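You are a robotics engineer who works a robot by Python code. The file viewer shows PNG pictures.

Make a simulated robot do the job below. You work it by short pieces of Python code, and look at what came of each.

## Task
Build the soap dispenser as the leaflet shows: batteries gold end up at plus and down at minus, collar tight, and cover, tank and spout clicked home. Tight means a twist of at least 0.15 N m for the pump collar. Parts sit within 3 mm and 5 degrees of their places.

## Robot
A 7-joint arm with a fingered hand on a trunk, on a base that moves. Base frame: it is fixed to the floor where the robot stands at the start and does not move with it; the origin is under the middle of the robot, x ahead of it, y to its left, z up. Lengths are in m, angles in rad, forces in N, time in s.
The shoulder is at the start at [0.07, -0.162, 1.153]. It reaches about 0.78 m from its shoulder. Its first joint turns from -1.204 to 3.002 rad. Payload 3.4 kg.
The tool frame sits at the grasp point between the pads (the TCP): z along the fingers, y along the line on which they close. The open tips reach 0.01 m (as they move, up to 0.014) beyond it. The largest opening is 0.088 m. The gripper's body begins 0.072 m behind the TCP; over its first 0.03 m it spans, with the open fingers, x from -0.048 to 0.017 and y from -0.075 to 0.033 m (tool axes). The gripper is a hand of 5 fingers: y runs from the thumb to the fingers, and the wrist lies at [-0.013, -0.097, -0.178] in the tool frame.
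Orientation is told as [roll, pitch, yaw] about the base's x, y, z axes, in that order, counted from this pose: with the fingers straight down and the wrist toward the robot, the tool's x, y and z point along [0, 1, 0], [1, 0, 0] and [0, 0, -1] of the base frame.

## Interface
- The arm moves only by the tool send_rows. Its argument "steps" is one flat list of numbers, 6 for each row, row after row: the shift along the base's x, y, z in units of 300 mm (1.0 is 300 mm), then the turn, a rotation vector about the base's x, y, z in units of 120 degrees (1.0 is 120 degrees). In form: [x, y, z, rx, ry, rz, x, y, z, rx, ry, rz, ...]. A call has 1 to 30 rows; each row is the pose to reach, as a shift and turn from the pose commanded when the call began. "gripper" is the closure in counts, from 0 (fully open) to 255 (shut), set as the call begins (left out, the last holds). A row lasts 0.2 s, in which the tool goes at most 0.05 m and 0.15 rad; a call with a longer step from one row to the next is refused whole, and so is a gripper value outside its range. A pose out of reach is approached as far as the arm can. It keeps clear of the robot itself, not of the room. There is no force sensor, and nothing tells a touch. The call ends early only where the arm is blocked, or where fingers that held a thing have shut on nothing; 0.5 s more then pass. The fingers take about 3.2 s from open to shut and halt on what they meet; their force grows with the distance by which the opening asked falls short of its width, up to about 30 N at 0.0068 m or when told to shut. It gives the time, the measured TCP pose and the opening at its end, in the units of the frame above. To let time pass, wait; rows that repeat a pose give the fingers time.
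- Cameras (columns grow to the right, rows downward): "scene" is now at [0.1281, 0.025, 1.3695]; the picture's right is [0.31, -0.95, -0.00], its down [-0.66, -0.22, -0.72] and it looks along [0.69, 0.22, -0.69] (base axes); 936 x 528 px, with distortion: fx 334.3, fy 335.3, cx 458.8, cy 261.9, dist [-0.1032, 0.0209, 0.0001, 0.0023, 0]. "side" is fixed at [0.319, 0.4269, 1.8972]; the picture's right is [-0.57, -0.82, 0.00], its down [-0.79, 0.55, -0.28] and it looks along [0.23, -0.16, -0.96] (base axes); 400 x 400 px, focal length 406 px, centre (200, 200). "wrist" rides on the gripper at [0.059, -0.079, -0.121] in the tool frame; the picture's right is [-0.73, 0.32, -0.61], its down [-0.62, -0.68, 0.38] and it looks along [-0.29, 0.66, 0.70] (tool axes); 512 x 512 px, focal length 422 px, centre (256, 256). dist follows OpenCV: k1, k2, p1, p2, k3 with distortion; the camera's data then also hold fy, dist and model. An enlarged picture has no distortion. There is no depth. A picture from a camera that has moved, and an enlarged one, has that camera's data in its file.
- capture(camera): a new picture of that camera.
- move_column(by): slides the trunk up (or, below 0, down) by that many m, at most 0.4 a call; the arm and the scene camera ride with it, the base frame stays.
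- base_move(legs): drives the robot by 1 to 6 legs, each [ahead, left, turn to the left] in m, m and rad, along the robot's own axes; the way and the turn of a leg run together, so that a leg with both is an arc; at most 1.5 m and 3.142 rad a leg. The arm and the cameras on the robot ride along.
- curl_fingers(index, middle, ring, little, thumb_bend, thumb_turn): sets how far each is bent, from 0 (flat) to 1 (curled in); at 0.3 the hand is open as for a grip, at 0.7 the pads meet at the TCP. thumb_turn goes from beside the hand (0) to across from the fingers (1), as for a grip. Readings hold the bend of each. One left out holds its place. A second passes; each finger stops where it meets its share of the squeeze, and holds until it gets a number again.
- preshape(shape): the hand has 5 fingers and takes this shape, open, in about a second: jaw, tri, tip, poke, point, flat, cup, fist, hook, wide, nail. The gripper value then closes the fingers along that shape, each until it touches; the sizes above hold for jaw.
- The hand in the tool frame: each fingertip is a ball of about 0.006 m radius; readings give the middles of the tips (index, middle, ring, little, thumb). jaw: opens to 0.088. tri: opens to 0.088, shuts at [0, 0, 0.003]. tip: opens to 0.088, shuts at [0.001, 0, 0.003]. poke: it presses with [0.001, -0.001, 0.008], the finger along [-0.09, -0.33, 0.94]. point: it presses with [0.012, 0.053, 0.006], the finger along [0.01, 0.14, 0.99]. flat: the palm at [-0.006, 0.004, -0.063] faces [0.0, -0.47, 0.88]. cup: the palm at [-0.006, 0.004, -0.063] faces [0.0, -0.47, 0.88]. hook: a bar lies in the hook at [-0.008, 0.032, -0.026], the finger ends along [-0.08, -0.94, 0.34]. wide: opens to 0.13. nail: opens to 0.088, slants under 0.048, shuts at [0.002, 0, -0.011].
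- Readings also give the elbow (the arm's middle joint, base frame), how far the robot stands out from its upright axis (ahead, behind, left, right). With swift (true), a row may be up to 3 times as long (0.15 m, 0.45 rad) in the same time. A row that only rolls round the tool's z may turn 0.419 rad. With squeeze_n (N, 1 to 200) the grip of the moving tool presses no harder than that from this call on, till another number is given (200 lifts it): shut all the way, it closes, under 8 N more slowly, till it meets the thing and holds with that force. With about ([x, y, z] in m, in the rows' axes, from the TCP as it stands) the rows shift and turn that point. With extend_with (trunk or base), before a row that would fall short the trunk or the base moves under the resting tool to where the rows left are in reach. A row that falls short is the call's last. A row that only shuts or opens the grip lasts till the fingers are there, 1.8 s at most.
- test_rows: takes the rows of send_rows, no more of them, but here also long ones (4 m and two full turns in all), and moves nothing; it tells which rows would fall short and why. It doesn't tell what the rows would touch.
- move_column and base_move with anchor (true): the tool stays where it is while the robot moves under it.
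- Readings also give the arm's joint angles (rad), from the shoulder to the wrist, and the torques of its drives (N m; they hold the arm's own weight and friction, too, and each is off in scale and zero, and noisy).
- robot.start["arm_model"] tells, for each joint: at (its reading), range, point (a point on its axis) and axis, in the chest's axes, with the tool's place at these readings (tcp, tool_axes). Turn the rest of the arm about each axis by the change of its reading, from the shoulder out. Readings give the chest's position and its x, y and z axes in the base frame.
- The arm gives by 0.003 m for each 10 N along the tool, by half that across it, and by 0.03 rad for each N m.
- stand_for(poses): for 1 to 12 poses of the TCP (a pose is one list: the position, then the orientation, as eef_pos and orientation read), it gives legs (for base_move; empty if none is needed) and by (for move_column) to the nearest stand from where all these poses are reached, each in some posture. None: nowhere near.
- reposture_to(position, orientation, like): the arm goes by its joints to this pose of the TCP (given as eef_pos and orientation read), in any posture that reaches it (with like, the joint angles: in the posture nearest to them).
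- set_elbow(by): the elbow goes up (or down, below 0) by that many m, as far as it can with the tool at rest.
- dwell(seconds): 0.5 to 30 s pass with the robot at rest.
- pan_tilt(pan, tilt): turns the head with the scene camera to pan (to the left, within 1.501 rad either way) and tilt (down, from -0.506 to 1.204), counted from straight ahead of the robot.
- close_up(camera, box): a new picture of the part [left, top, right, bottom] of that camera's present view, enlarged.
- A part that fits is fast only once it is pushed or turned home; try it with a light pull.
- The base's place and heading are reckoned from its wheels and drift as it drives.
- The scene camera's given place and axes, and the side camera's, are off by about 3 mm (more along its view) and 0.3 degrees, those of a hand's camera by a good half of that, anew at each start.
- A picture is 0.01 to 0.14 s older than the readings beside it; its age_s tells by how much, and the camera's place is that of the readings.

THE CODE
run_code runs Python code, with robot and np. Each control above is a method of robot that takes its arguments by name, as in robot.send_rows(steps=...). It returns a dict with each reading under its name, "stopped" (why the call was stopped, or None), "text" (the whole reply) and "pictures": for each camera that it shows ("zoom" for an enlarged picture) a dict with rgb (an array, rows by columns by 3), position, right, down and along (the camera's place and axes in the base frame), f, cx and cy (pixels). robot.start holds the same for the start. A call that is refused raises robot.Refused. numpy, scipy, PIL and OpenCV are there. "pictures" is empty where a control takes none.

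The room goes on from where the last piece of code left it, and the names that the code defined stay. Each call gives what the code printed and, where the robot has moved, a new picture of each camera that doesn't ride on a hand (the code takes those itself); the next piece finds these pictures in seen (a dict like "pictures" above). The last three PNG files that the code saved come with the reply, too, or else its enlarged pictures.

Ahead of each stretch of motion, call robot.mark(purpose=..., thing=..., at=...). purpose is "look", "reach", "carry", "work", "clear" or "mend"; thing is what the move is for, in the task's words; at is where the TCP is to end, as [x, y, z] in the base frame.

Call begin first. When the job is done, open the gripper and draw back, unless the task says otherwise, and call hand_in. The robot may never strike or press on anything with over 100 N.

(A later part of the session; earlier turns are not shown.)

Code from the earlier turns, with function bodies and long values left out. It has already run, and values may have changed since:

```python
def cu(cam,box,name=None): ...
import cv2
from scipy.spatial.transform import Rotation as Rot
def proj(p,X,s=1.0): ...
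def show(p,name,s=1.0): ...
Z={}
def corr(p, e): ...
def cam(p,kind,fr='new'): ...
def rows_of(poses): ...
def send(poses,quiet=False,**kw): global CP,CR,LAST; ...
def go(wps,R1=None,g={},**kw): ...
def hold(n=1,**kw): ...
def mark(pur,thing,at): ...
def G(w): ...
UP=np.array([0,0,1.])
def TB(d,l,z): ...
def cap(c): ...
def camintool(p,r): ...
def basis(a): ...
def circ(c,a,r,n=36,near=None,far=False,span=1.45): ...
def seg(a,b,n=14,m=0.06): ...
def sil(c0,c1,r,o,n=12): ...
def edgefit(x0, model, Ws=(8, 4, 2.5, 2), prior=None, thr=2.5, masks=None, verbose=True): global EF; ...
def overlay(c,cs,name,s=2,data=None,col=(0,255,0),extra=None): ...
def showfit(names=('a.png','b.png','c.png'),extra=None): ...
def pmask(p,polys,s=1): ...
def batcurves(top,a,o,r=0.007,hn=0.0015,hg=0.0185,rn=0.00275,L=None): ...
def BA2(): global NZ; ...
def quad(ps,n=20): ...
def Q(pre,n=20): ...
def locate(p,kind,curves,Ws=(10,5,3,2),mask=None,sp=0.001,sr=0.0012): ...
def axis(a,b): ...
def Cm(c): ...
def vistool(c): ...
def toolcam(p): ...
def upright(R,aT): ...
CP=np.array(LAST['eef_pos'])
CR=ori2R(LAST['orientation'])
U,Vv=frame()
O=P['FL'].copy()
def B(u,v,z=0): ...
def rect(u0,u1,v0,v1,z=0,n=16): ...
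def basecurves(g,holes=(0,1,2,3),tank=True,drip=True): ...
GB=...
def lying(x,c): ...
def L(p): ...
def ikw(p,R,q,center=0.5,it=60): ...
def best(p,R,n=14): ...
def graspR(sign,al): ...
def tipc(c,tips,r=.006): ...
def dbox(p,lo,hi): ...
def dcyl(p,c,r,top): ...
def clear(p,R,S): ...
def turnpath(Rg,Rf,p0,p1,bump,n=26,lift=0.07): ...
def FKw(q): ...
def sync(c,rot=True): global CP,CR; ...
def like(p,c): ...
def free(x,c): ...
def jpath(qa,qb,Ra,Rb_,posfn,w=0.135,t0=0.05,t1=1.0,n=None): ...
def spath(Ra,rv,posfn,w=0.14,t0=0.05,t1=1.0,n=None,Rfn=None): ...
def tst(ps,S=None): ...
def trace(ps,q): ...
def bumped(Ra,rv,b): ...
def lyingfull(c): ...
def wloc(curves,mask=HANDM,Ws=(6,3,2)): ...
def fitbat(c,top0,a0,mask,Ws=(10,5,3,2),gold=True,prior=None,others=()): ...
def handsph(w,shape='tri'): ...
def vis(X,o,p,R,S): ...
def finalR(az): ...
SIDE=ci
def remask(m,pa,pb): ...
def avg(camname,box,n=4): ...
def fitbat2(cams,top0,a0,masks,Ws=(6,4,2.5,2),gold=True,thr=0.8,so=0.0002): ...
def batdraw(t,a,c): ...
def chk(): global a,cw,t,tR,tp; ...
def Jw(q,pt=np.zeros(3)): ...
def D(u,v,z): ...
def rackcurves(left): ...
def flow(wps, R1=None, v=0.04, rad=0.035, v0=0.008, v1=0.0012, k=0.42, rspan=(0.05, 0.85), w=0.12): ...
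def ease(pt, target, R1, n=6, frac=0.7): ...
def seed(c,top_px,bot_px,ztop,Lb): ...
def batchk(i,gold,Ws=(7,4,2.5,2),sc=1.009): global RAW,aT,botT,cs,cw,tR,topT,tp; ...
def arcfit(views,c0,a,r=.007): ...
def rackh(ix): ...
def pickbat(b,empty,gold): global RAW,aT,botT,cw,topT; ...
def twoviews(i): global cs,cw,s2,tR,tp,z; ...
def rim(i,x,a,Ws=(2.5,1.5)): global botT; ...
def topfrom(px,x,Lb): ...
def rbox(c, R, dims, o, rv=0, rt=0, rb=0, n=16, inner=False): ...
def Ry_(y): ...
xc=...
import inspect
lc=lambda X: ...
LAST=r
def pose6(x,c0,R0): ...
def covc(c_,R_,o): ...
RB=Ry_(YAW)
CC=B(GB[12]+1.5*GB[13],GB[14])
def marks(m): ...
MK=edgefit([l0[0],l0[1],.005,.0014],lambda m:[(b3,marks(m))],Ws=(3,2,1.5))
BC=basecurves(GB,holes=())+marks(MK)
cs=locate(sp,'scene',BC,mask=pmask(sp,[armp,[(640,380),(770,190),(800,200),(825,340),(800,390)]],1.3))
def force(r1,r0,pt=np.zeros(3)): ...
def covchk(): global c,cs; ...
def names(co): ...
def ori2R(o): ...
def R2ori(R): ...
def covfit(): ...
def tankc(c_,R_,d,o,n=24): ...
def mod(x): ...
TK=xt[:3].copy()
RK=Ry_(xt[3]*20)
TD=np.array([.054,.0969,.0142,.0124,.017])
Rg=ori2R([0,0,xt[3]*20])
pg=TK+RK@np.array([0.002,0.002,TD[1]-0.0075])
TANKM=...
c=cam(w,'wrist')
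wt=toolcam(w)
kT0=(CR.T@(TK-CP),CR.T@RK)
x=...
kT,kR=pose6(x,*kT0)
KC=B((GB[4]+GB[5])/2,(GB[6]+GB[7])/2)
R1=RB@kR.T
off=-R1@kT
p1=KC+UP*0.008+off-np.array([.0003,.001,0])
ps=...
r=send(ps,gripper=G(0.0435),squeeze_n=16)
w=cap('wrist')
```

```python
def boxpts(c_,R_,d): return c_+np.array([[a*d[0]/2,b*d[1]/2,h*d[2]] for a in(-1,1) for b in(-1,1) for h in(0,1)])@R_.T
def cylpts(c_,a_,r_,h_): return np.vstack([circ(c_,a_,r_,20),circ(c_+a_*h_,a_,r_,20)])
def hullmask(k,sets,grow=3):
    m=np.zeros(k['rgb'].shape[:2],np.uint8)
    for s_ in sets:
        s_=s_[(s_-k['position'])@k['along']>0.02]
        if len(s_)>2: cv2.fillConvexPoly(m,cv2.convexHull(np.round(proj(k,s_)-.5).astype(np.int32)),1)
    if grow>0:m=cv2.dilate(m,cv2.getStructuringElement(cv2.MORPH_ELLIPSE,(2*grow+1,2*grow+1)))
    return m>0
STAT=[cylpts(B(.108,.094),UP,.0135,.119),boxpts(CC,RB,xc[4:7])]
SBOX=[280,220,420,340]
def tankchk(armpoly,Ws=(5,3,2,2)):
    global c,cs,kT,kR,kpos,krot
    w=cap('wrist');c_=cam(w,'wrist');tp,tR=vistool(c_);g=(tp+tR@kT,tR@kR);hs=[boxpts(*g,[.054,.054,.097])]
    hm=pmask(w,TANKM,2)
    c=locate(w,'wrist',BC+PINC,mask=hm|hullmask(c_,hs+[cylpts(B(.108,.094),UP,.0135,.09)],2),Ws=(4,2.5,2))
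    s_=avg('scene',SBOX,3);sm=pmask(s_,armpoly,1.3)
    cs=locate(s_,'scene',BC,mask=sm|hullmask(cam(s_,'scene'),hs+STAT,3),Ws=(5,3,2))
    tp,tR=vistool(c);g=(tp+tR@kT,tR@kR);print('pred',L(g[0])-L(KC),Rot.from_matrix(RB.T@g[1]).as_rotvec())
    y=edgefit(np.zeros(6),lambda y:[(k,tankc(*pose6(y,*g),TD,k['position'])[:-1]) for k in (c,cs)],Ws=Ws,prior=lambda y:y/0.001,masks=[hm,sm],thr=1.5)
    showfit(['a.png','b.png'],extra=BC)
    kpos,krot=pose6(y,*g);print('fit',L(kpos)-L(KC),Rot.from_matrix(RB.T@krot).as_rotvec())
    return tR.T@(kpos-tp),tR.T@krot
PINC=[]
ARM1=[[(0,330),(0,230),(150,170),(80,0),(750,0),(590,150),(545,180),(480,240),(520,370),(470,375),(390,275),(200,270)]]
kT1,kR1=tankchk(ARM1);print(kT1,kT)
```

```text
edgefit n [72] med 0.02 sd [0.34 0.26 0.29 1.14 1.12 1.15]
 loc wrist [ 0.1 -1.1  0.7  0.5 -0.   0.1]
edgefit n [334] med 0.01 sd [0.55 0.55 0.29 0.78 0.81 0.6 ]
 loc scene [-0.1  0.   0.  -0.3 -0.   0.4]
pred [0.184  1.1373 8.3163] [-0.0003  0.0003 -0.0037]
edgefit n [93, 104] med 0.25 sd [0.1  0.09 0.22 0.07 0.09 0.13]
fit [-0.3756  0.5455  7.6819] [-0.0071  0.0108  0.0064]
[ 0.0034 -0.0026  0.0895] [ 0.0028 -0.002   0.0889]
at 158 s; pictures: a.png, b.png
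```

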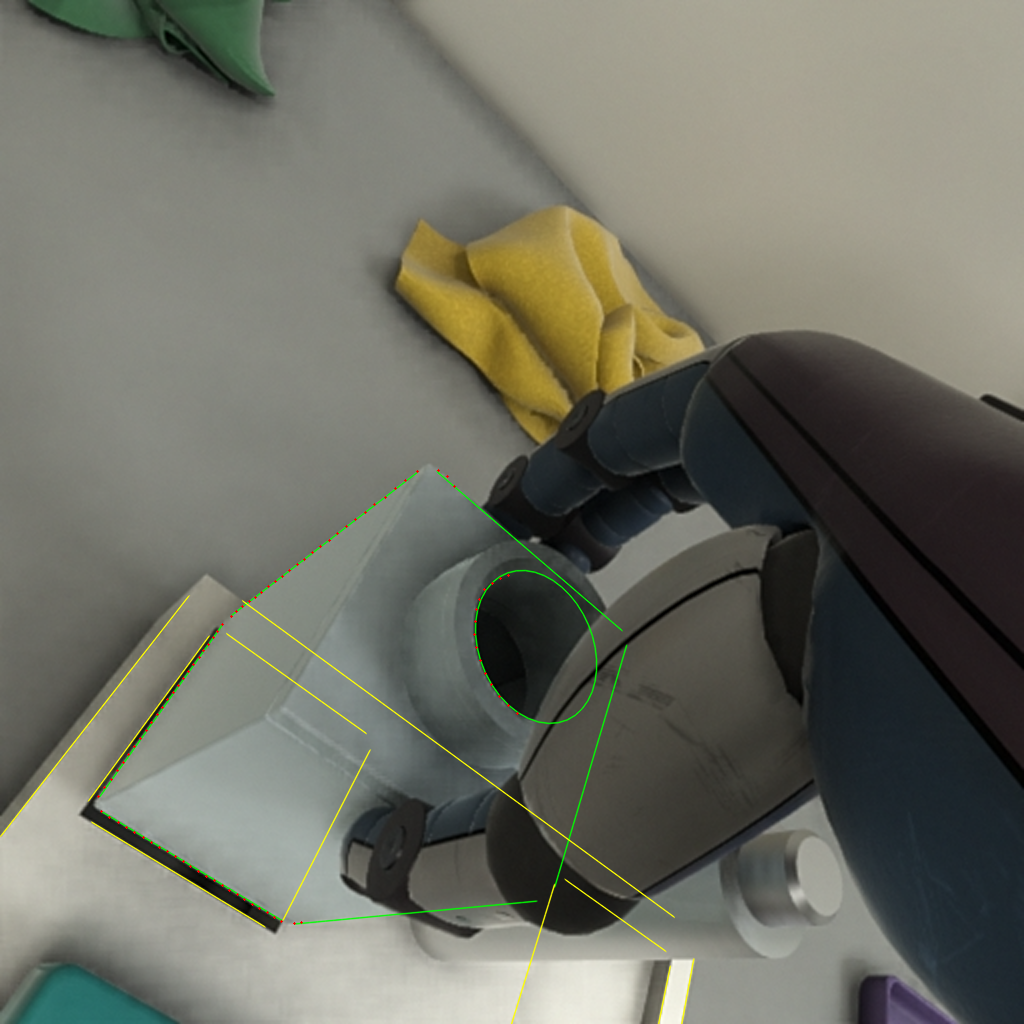

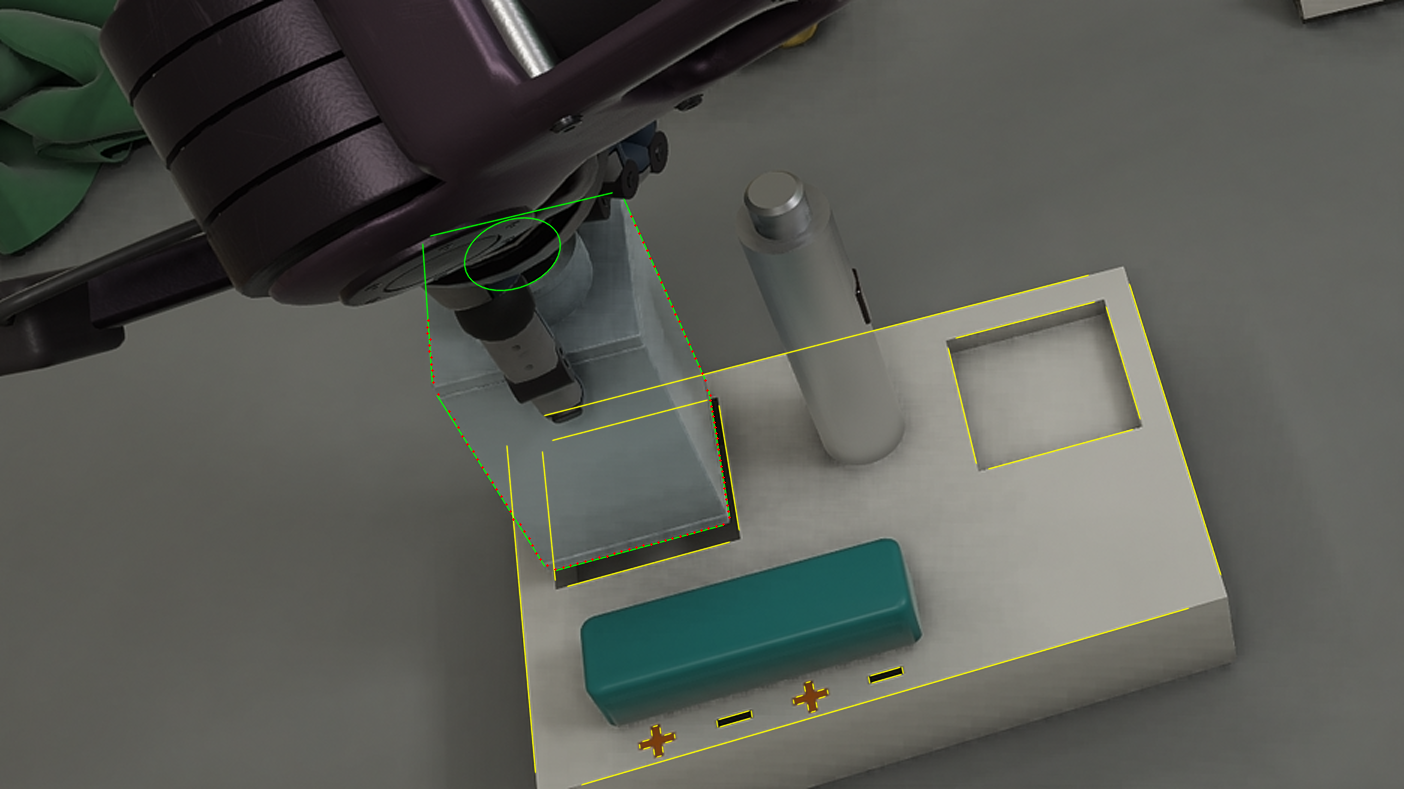

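```python
Z['postw']=c;Z['posts']=cs
kT,kR=kT1,kR1;sync(c)
r=send(ease(kT,KC+D(-0.05,0.15,1.6),RB@kR.T,n=5,frac=0.7))
ARM1=[[(0,330),(0,230),(150,170),(80,0),(770,0),(600,170),(555,200),(490,250),(530,385),(470,390),(390,290),(200,290)]]
kT1,kR1=tankchk(ARM1,Ws=(2.5,2,1.5));print(kT1,kT)
```

```text
sync mm [1.5 1.3 0.3] [ 0.0002  0.0004 -0.0037]
t 159.5 cmd [0.5206 0.6813 0.9819] err mm [-0.6 -1.1  1.4] rot [-0.     0.003  0.009] w 0.0464 tq [13.41, 0.4, 4.19, -1.11, -0.61, -0.02, 0.01]
edgefit n [54] med 0.23 sd [0.48 0.7  0.7  1.18 1.13 1.16]
 loc wrist [-0.3  0.5  0.7 -0.1 -0.1  0.2]
edgefit n [313] med 0.01 sd [0.56 0.56 0.3  0.79 0.82 0.64]
 loc scene [-0.1  0.   0.  -0.4 -0.1  0.4]
pred [ 0.9213 -1.923   2.373 ] [-0.0049 -0.0016  0.0089]
edgefit n [91, 99] med 0.21 sd [0.09 0.08 0.21 0.08 0.09 0.13]
fit [ 0.8089 -1.6649  1.0228] [-0.0109  0.0034  0.0051]
[ 0.0035 -0.0023  0.0909] [ 0.0034 -0.0026  0.0895]
at 160 s; pictures: scene, side, a.png, b.png
```

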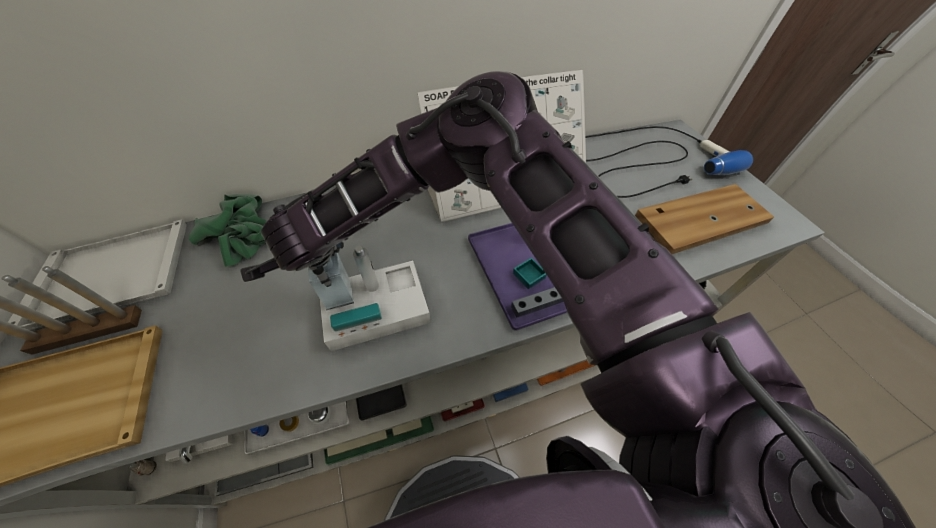

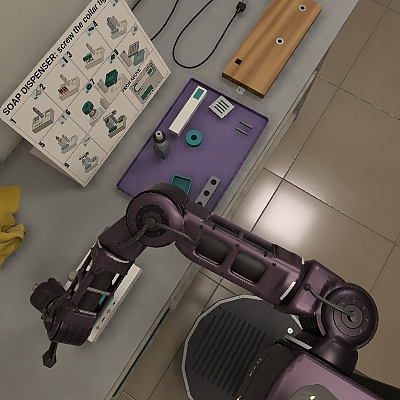

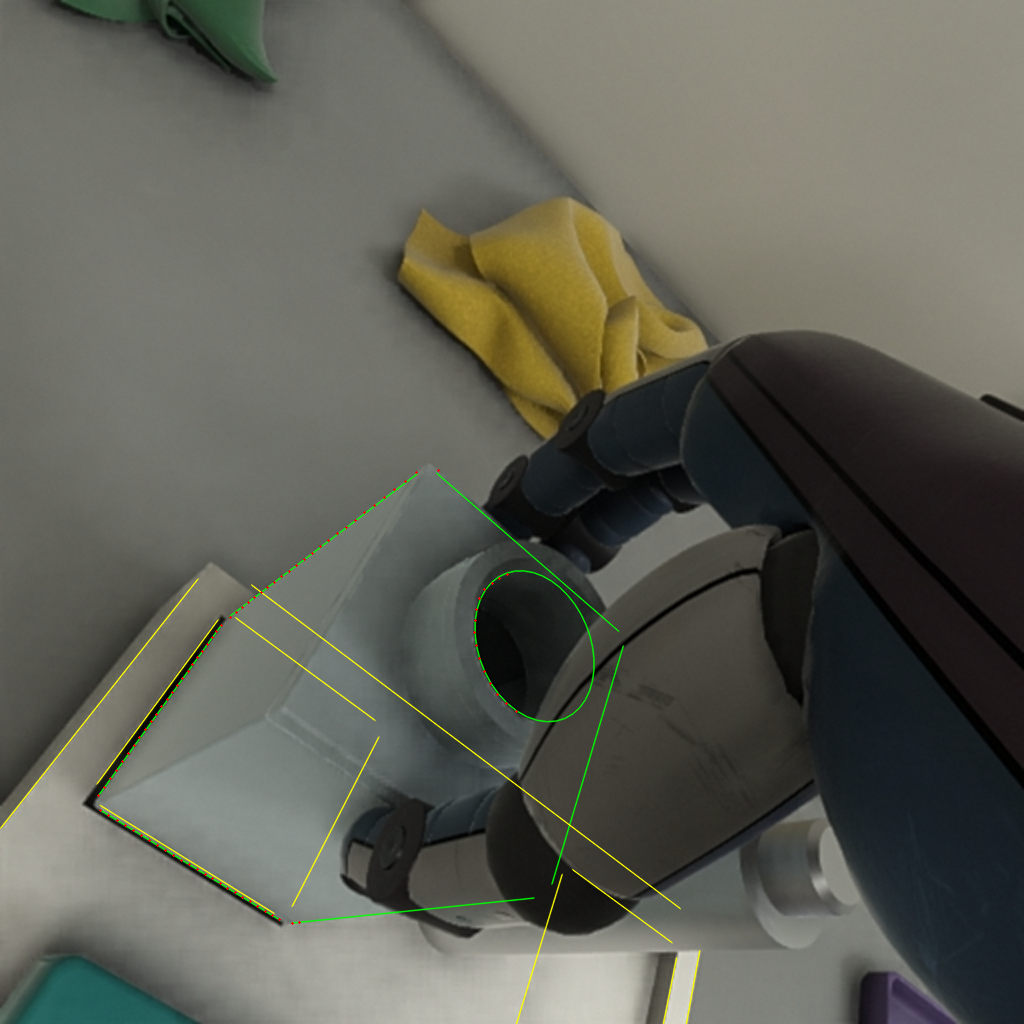

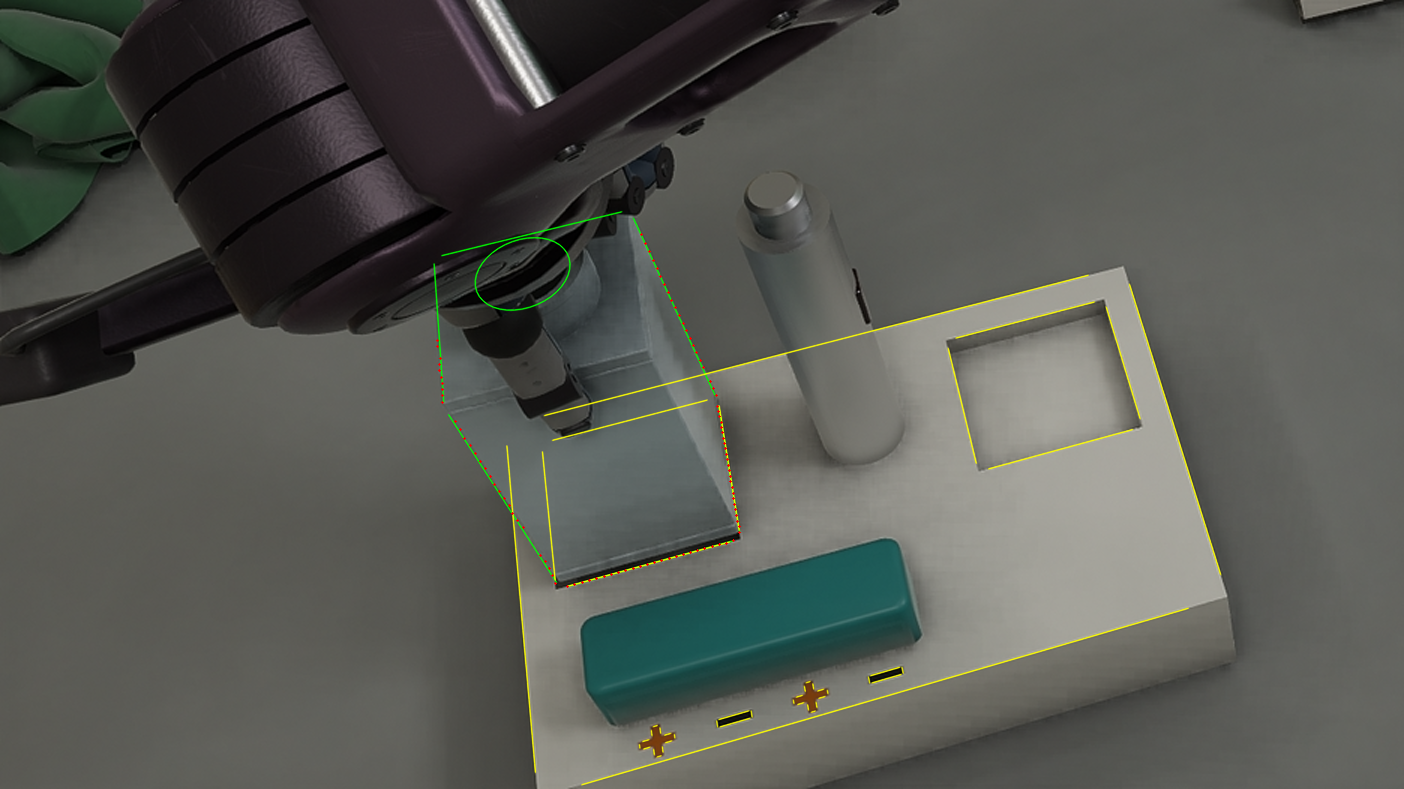

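```python
class Cv(np.ndarray): pass
def pol(k,d):
    k=np.array(k).view(Cv);k.dark=np.array(d,float);return k
src=inspect.getsource(edgefit)
src=src.replace("sc=g*pk*np.exp(-.5*(s/W)**2)","""dk=np.vstack([(proj(c,np.asarray(k)+1e-4*k.dark)-proj(c,np.asarray(k))) if hasattr(k,'dark') else np.zeros((len(k),2)) for k in cs]);sg_=np.sign((dk*n).sum(1))
            gl=gaussian_filter(prof.sum(2),(0,2),order=(0,1),mode='nearest');pk&=(gl*sg_[:,None]<=0)
            sc=g*pk*np.exp(-.5*(s/W)**2)""").replace("uv=[proj(c,k) for k in cs]","uv=[proj(c,np.asarray(k)) for k in cs]")
EDGESRC=src;exec(src)
def holepol(g): return [pol(k,d) for k,d in zip(rect(*g,n=24),(Vv,-U,-Vv,U))]
BC=[pol(k,d) for k,d in zip(rect(*GB[0:4],n=40),(-Vv,U,Vv,-U))]+holepol(GB[4:8])+rect(*GB[8:12])+marks(MK)
def tankc2(c_,R_,d,o):
    out=[]
    for k in tankc(c_,R_,d,o)[:-1]:
        l=(k-c_)@R_
        out.append(pol(k,-R_[:,2]) if l[:,2].max()<0.002 else k)
    return out
# post geometry
def postc(y,o):
    a=B(y[0],y[1]);return sil(a+UP*.02,a+UP*y[2],y[3],o,20)+[circ(a+UP*y[2],UP,y[3],40,near=o),circ(a+UP*y[4],UP,y[5],30),circ(a+UP*y[2],UP,y[6],30,near=o)]+sil(a+UP*y[2],a+UP*(y[4]-.0015),y[6],o,8)
PM=[[(300,1024),(310,860),(380,790),(480,780),(520,730),(560,620),(450,520),(500,450),(600,380),(740,320),(850,330),(1024,390),(1024,1024),(930,1024),(850,880),(815,800),(640,905),(600,950),(420,1024)]]
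XP=edgefit([.108,.094,.108,.013,.119,.007,.008],lambda y:[(k,postc(y,k['position'])) for k in (Z['postw'],Z['base3'],Z['sideb4'])],Ws=(5,3,2,1.5),thr=1.0,masks=[pmask(Z['postw'],PM,2),None,None]);print(XP*1000);showfit(['c.png'])
PINC=postc(XP,c['position'])[2:]
exec(inspect.getsource(tankchk).replace("tankc(*pose6(y,*g),TD,k['position'])[:-1]","tankc2(*pose6(y,*g),TD,k['position'])").replace('TANKM','PM').replace(".0135,.09)",".0135,.095)"))
kT1,kR1=tankchk(ARM1,Ws=(4,3,2,1.5));print(kT1,kT)
```

```text
edgefit n [83, 121, 115] med 0.25 sd [0.04 0.07 0.13 0.06 0.11 0.07 0.07]
[107.9502  93.7868 108.5359  13.0159 120.6289   6.4585   7.8653]
edgefit n [104] med 0.23 sd [0.22 0.21 0.2  1.14 1.04 1.09]
 loc wrist [ 0.2 -0.2  1.1  0.3 -0.4  0.3]
edgefit n [313] med 0.01 sd [0.56 0.56 0.3  0.79 0.82 0.64]
 loc scene [-0.1  0.   0.  -0.4 -0.1  0.4]
pred [ 0.8647 -0.9743  2.6751] [-0.0047 -0.0012  0.0091]
edgefit n [92, 79] med 0.17 sd [0.09 0.08 0.24 0.07 0.1  0.13]
fit [ 0.8227 -0.7299  1.3352] [-0.011   0.0026  0.007 ]
[ 0.0034 -0.0024  0.0909] [ 0.0034 -0.0026  0.0895]
at 160 s; pictures: c.png, a.png, b.png
```

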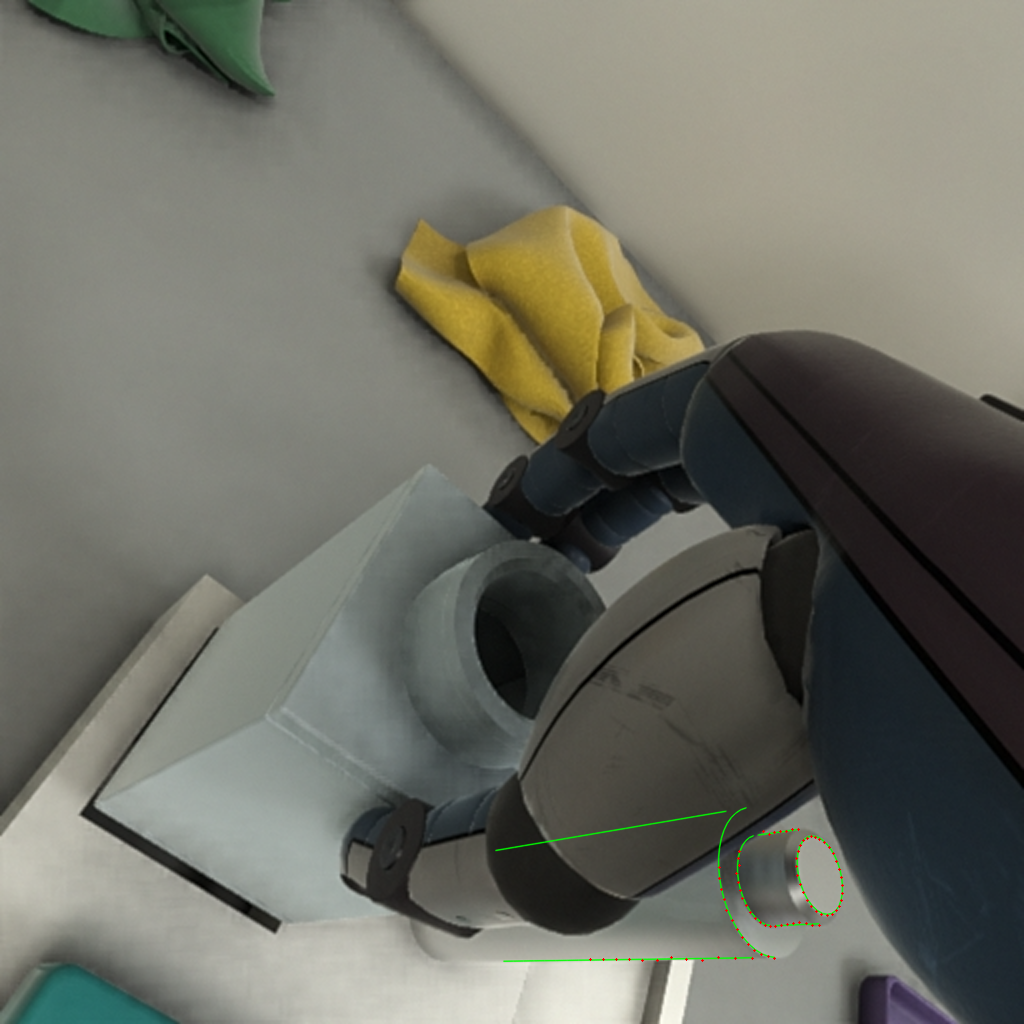

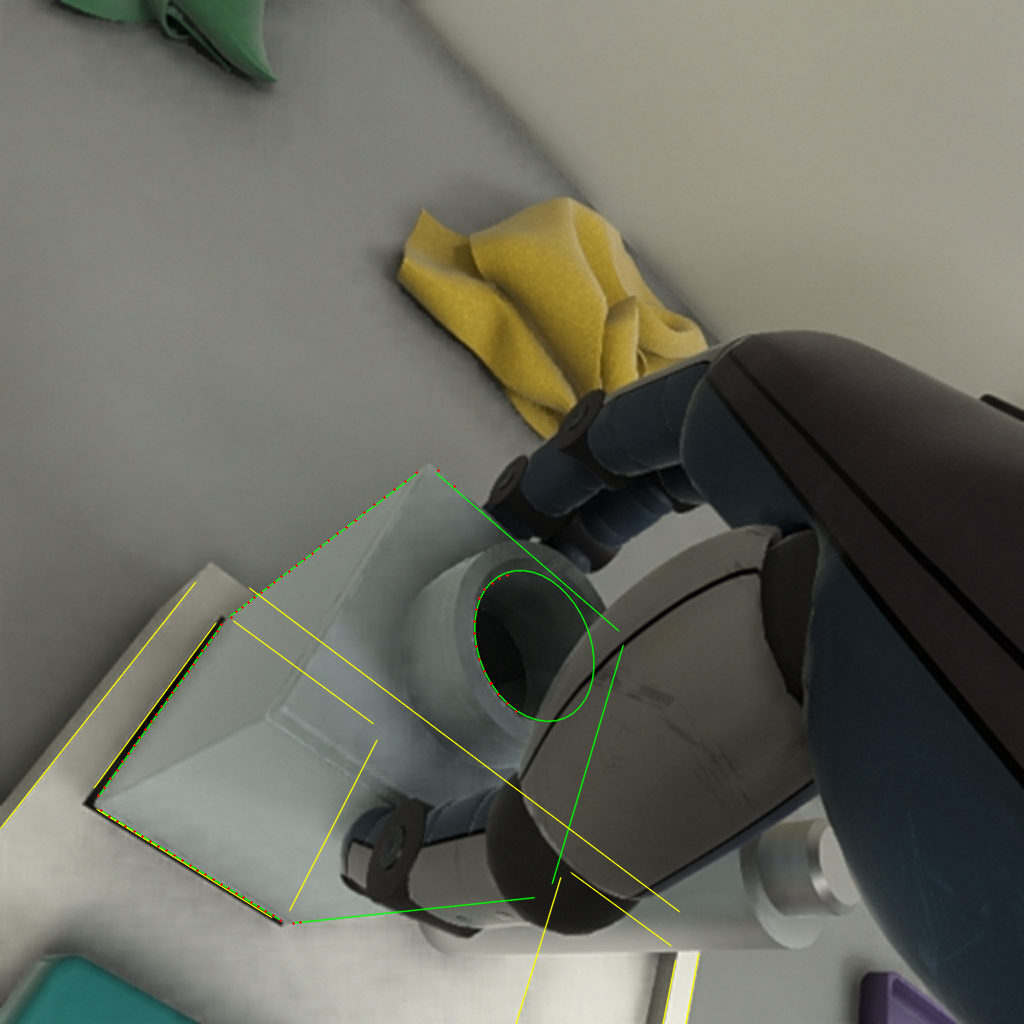

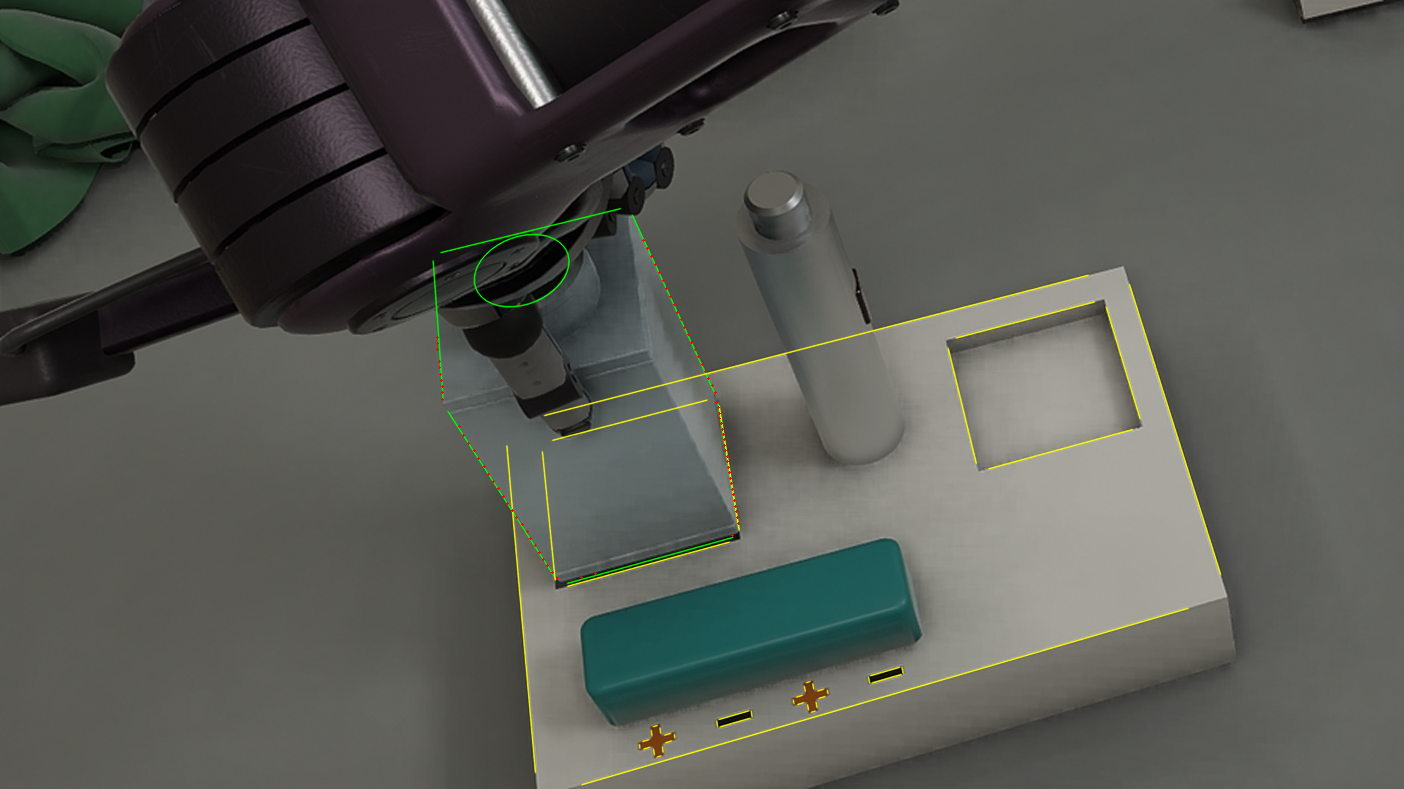

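```python
def gapchk():
    global c,cs
    w=cap('wrist');hp=holepol(GB[4:8]);hm=pmask(w,PM,2)
    cv=[hp[0],hp[3],BC[3],pol(seg(B(GB[0],GB[3]),B(.009,GB[3]),6),Vv),pol(seg(B(GB[1],.07),B(GB[1],.095),10),U)]+PINC
    c=locate(w,'wrist',cv,mask=hm,Ws=(6,4,2,2))
    wz=like(avg('wrist',[20,270,220,470],3),c)
    s_=avg('scene',SBOX,3);sm=pmask(s_,ARM1,1.3);tp,tR=vistool(c);g=(tp+tR@kT,tR@kR)
    cs=locate(s_,'scene',BC,mask=sm|hullmask(cam(s_,'scene'),[boxpts(*g,[.054,.054,.097])]+STAT,3),Ws=(5,3,2))
    sz=like(avg('scene',[300,265,380,315],4),cs)
    print('pred',L(g[0])-L(KC),Rot.from_matrix(RB.T@g[1]).as_rotvec())
    def mod(y):
        k1=corr(wz,np.r_[y[6:9],0,0,0]);k2=corr(sz,np.r_[y[9:12],0,0,0]);g1=pose6(y,*g)
        return [(k1,tankc2(*g1,TD,k1['position'])[:-1]+[hp[0],hp[3]]),(k2,tankc2(*g1,TD,k2['position'])[:-1]+[hp[0]])]
    y=edgefit(np.zeros(12),mod,Ws=(8,5,3,2),prior=lambda y:y/np.r_[[.001]*3,[.0003]*3,[.0003]*6],masks=[remask(hm,w,wz),remask(sm,s_,sz)],thr=1.5);showfit(['a.png','b.png'])
    g1=pose6(y,*g);print('fit',L(g1[0])-L(KC),Rot.from_matrix(RB.T@g1[1]).as_rotvec(),(y[6:]*1000).round(2))
    return tR.T@(g1[0]-tp),tR.T@g1[1]
kT1,kR1=gapchk();print(kT1,kT)
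```

```text
edgefit n [133] med 0.24 sd [0.24 0.22 0.18 1.1  1.09 0.88]
 loc wrist [ 0.1 -0.2  1.4  1.1  1.2  2.2]
edgefit n [326] med 0.01 sd [0.56 0.56 0.3  0.78 0.81 0.61]
 loc scene [-0.1  0.   0.  -0.4 -0.1  0.4]
pred [ 0.915  -0.4063  2.5619] [-0.0025 -0.0008  0.0077]
edgefit n [112, 114] med 0.02 sd [0.08 0.05 0.19 0.09 0.13 0.06 0.13 0.09 0.24 0.11 0.05 0.27]
fit [ 0.8563 -0.2384  2.451 ] [-0.0012  0.0004  0.0052] [ 0.13 -0.11  0.04 -0.11  0.23 -0.09]
[ 0.0035 -0.0024  0.0896] [ 0.0034 -0.0026  0.0895]
at 160 s; pictures: a.png, b.png
```

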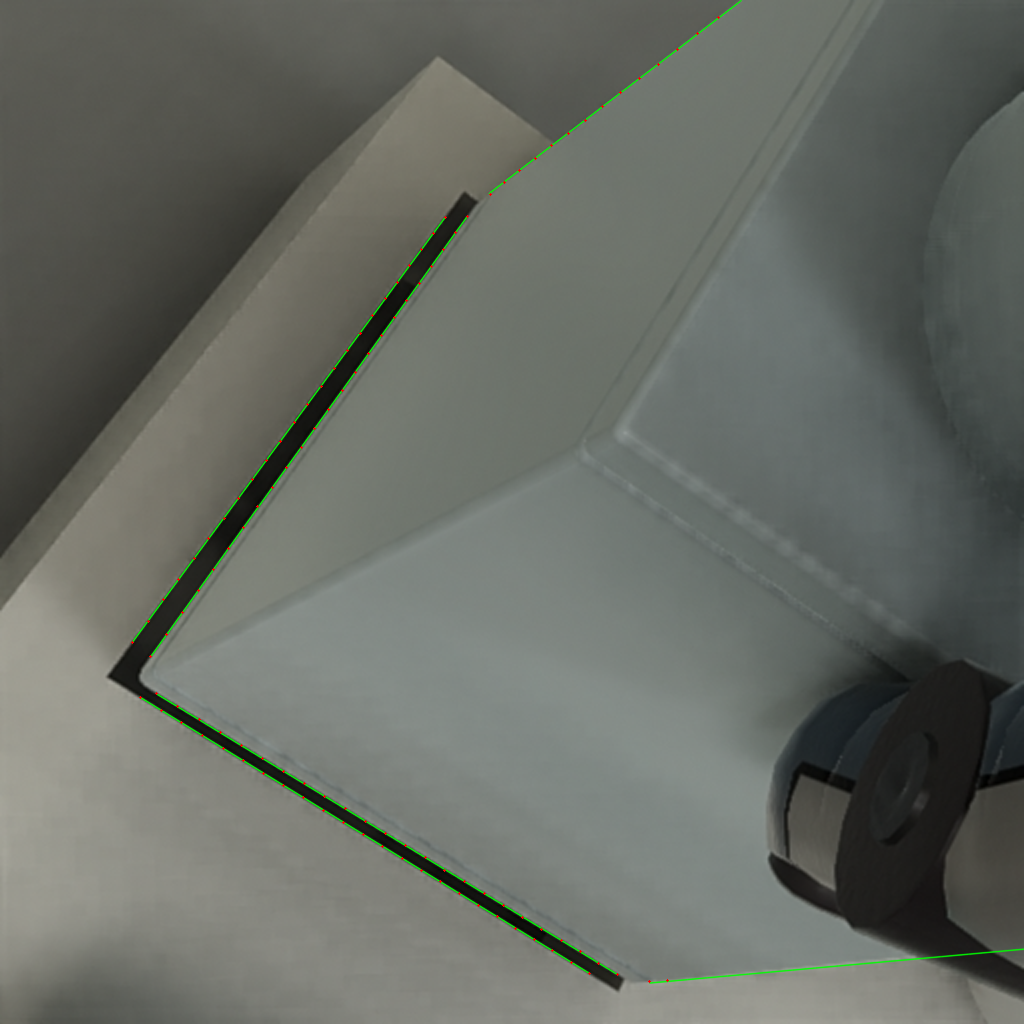

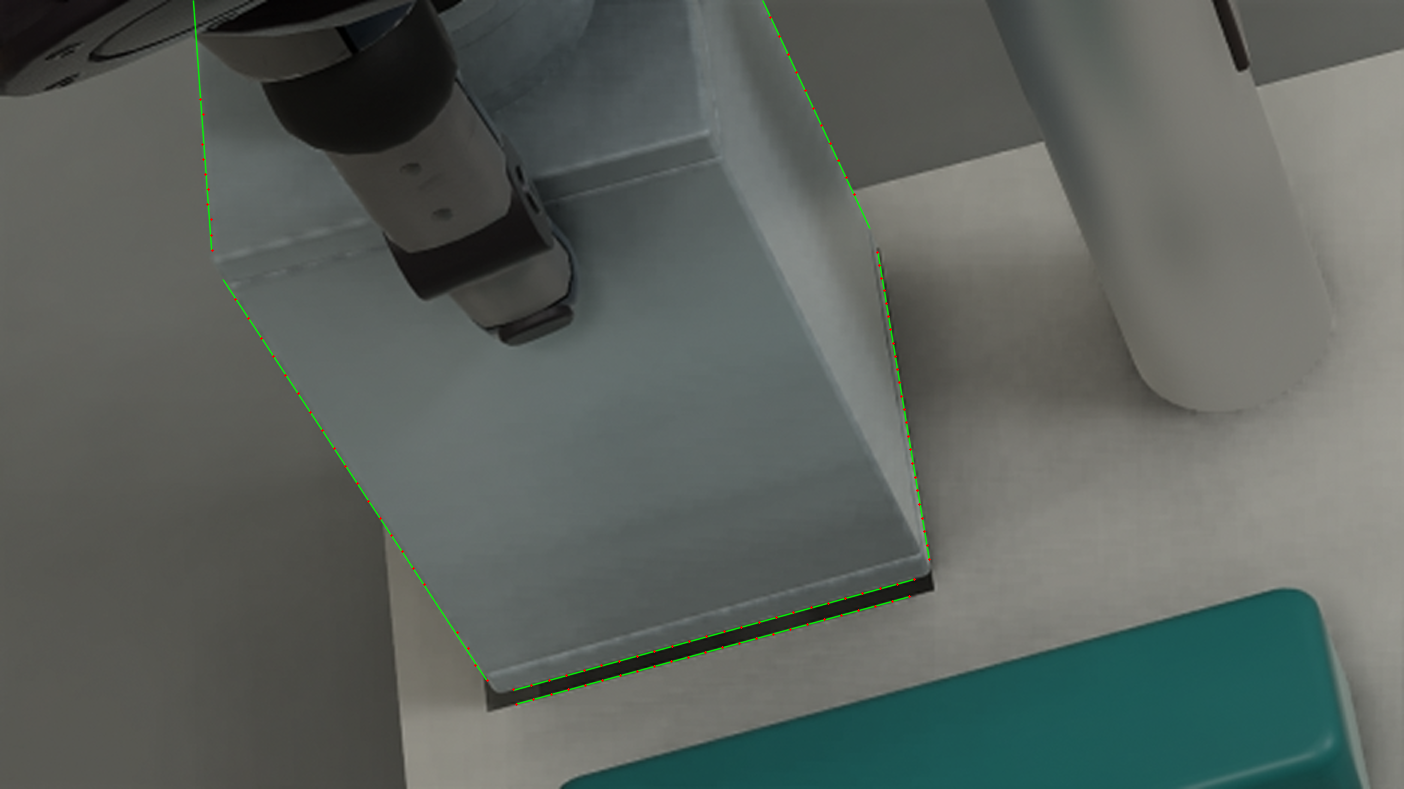

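```python
kT,kR=kT1,kR1;sync(c);rfree=LAST
Rt=Rot.from_rotvec(Rot.from_matrix(RB@kR.T@CR.T).as_rotvec()*0.7).as_matrix()@CR
p0=CP+CR@kT;tg=KC+D(0.1,0,0)
ps=[]
for sl,zz in [(.3,2.3),(.6,2.0),(.85,1.6),(1,1.0),(1,0.2),(1,-0.8),(1,-1.8)]:
    R_=Rot.from_rotvec(Rot.from_matrix(Rt@CR.T).as_rotvec()*sl).as_matrix()@CR;p_=p0+(tg-p0)*sl;p_[2]=O[2]+zz/1000;ps.append((p_-R_@kT,R_))
r=send(ps);print(force(r,rfree,kT))
kT1,kR1=gapchk();print(kT1,kT)
```

```text
sync mm [ 0.1 -0.9  1. ] [-0.0017  0.002   0.0077]
t 161.3 cmd [0.5204 0.6812 0.9786] err mm [-1.3  0.  -0.6] rot [ 0.001 -0.004 -0.007] w 0.0464 tq [14.12, 0.75, 4.18, -0.6, -0.62, -0.2, 0.05]
[-0.59  0.67 -1.41 -0.07 -0.02  0.07]
edgefit n [101] med 0.23 sd [0.24 0.22 0.23 1.11 1.1  0.87]
 loc wrist [ 0.1  0.8  2.1 -0.6 -0.2 -1.3]
edgefit n [314] med 0.01 sd [0.56 0.56 0.3  0.79 0.82 0.64]
 loc scene [-0.1  0.   0.  -0.3 -0.   0.4]
pred [ 1.3258  0.9384 -4.0381] [ 0.0048 -0.0018 -0.0023]
edgefit n [91, 29] med 0.04 sd [0.16 0.1  0.6  0.12 0.19 0.08 0.15 0.1  0.25 0.19 0.07 0.29]
fit [ 0.9993  0.6003 -3.7389] [ 0.006  -0.0047 -0.0004] [-0.34 -0.08 -0.15  0.26  0.08  0.08]
[ 0.0038 -0.0028  0.0893] [ 0.0035 -0.0024  0.0896]
at 161 s; pictures: scene, side, a.png, b.png
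```

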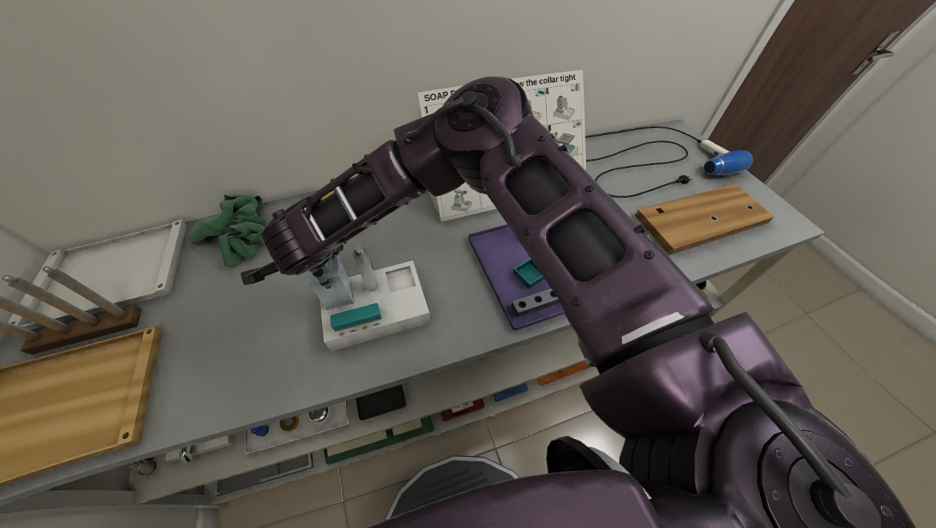

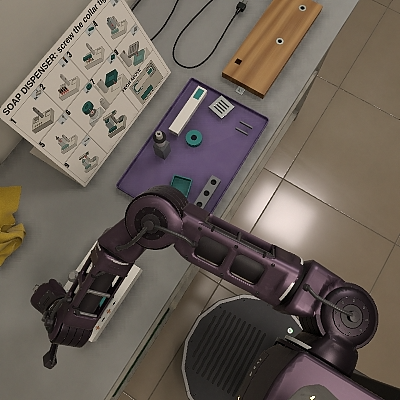

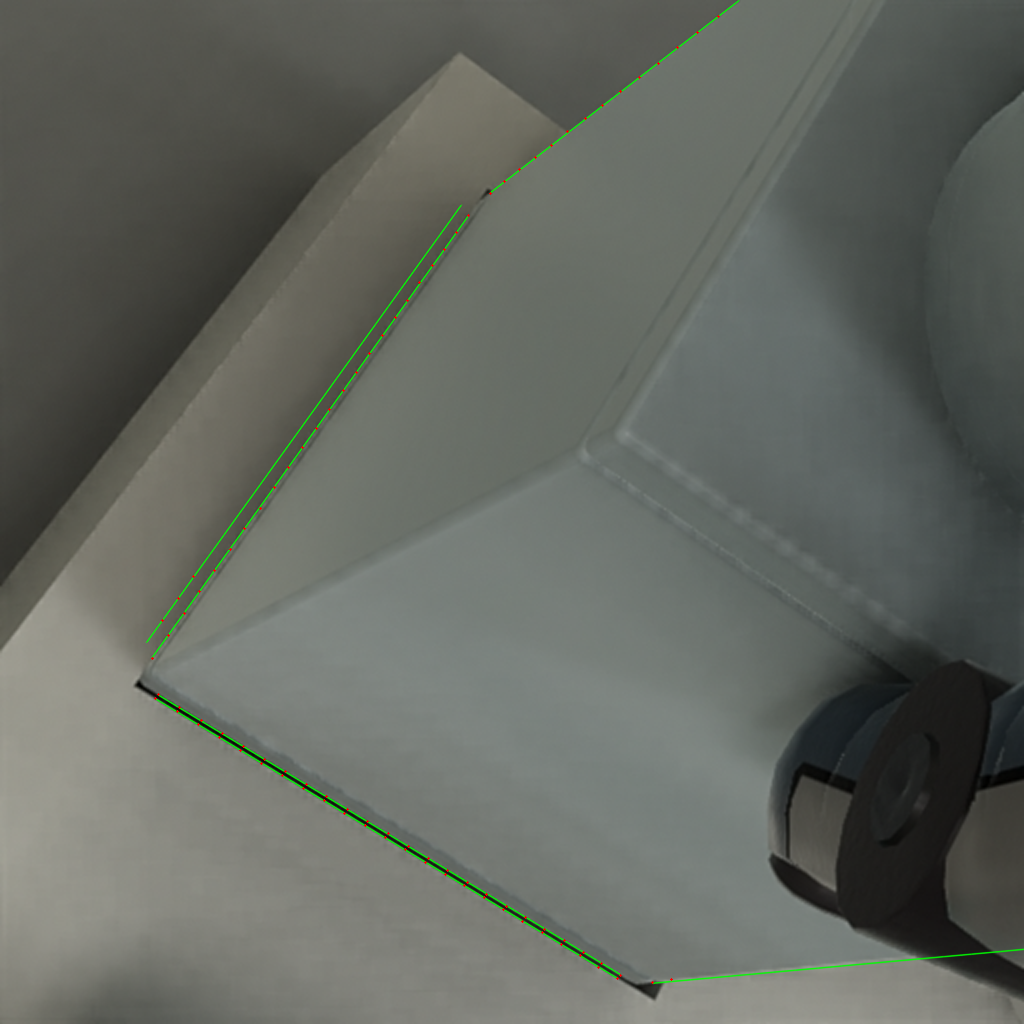

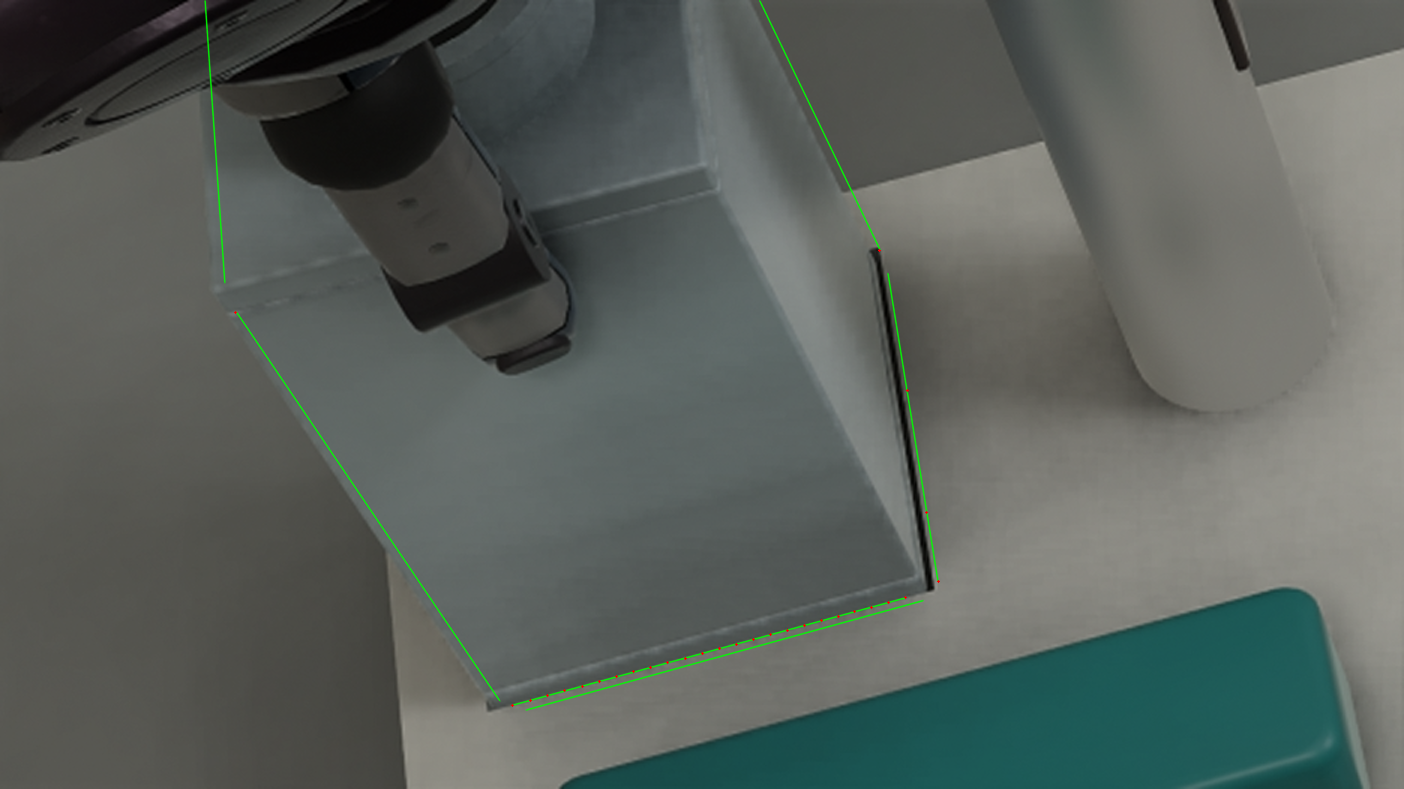

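```python
def tankdepth(zguess,armpoly,Ws=(8,5,3,2)):
    global c,cs
    w=cap('wrist');c_=cam(w,'wrist');hm=pmask(w,PM,2)
    s_=avg('scene',SBOX,3);sm=pmask(s_,armpoly,1.3);g=(KC+UP*zguess,RB)
    cs=locate(s_,'scene',BC,mask=sm|hullmask(cam(s_,'scene'),[boxpts(*g,[.054,.054,.097])]+STAT,3),Ws=(5,3,2))
    sz=like(avg('scene',[300,265,380,315],4),cs)
    def cur(y,k):
        g1=pose6(y,*g);o=k['position']
        ks=[q[q[:,2]>O[2]+.004] for q in tankc(g[0],g[1],TD,o)[:-2]]
        out=[q[(q0[:,2]>O[2]+.004)] for q,q0 in zip(tankc(*g1,TD,o)[:-2],tankc(*g,TD,o)[:-2])]
        out=[q for q in out if len(q)>2]
        return out+[g1[0]+seg([.012,-.0267,TD[1]],[.026,-.0267,TD[1]],8)@g1[1].T,g1[0]+seg([-.026,-.0267,TD[1]],[-.014,-.0267,TD[1]],8)@g1[1].T]
    y=edgefit(np.zeros(6),lambda y:[(sz,cur(y,sz))],Ws=Ws,prior=lambda y:y/np.r_[.0004,.0004,.005,[.0004]*3],masks=[remask(sm,s_,sz)],thr=0.8);showfit(['b.png'])
    g1=pose6(y,*g);print('fit',L(g1[0])-L(KC),Rot.from_matrix(RB.T@g1[1]).as_rotvec())
    print('reading',L(np.array(LAST['eef_pos'])+ori2R(LAST['orientation'])@kT)-L(KC))
    show(w,'a.png',2)
tankdepth(-0.001,ARM1)
show(avg('wrist',[30,360,110,440],4),'c.png',2)
```

```text
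edgefit n [313] med 0.01 sd [0.56 0.56 0.29 0.78 0.82 0.64]
 loc scene [-0.1  0.   0.  -0.3 -0.   0.4]
edgefit n [65] med 0.22 sd [0.29 0.23 0.86 0.21 0.19 0.11]
fit [-0.3216 -0.0772 -2.0472] [ 0.0056 -0.0012 -0.0003]
reading [-0.3923 -0.8143 -2.4408]
at 161 s; pictures: b.png, a.png, c.png
```

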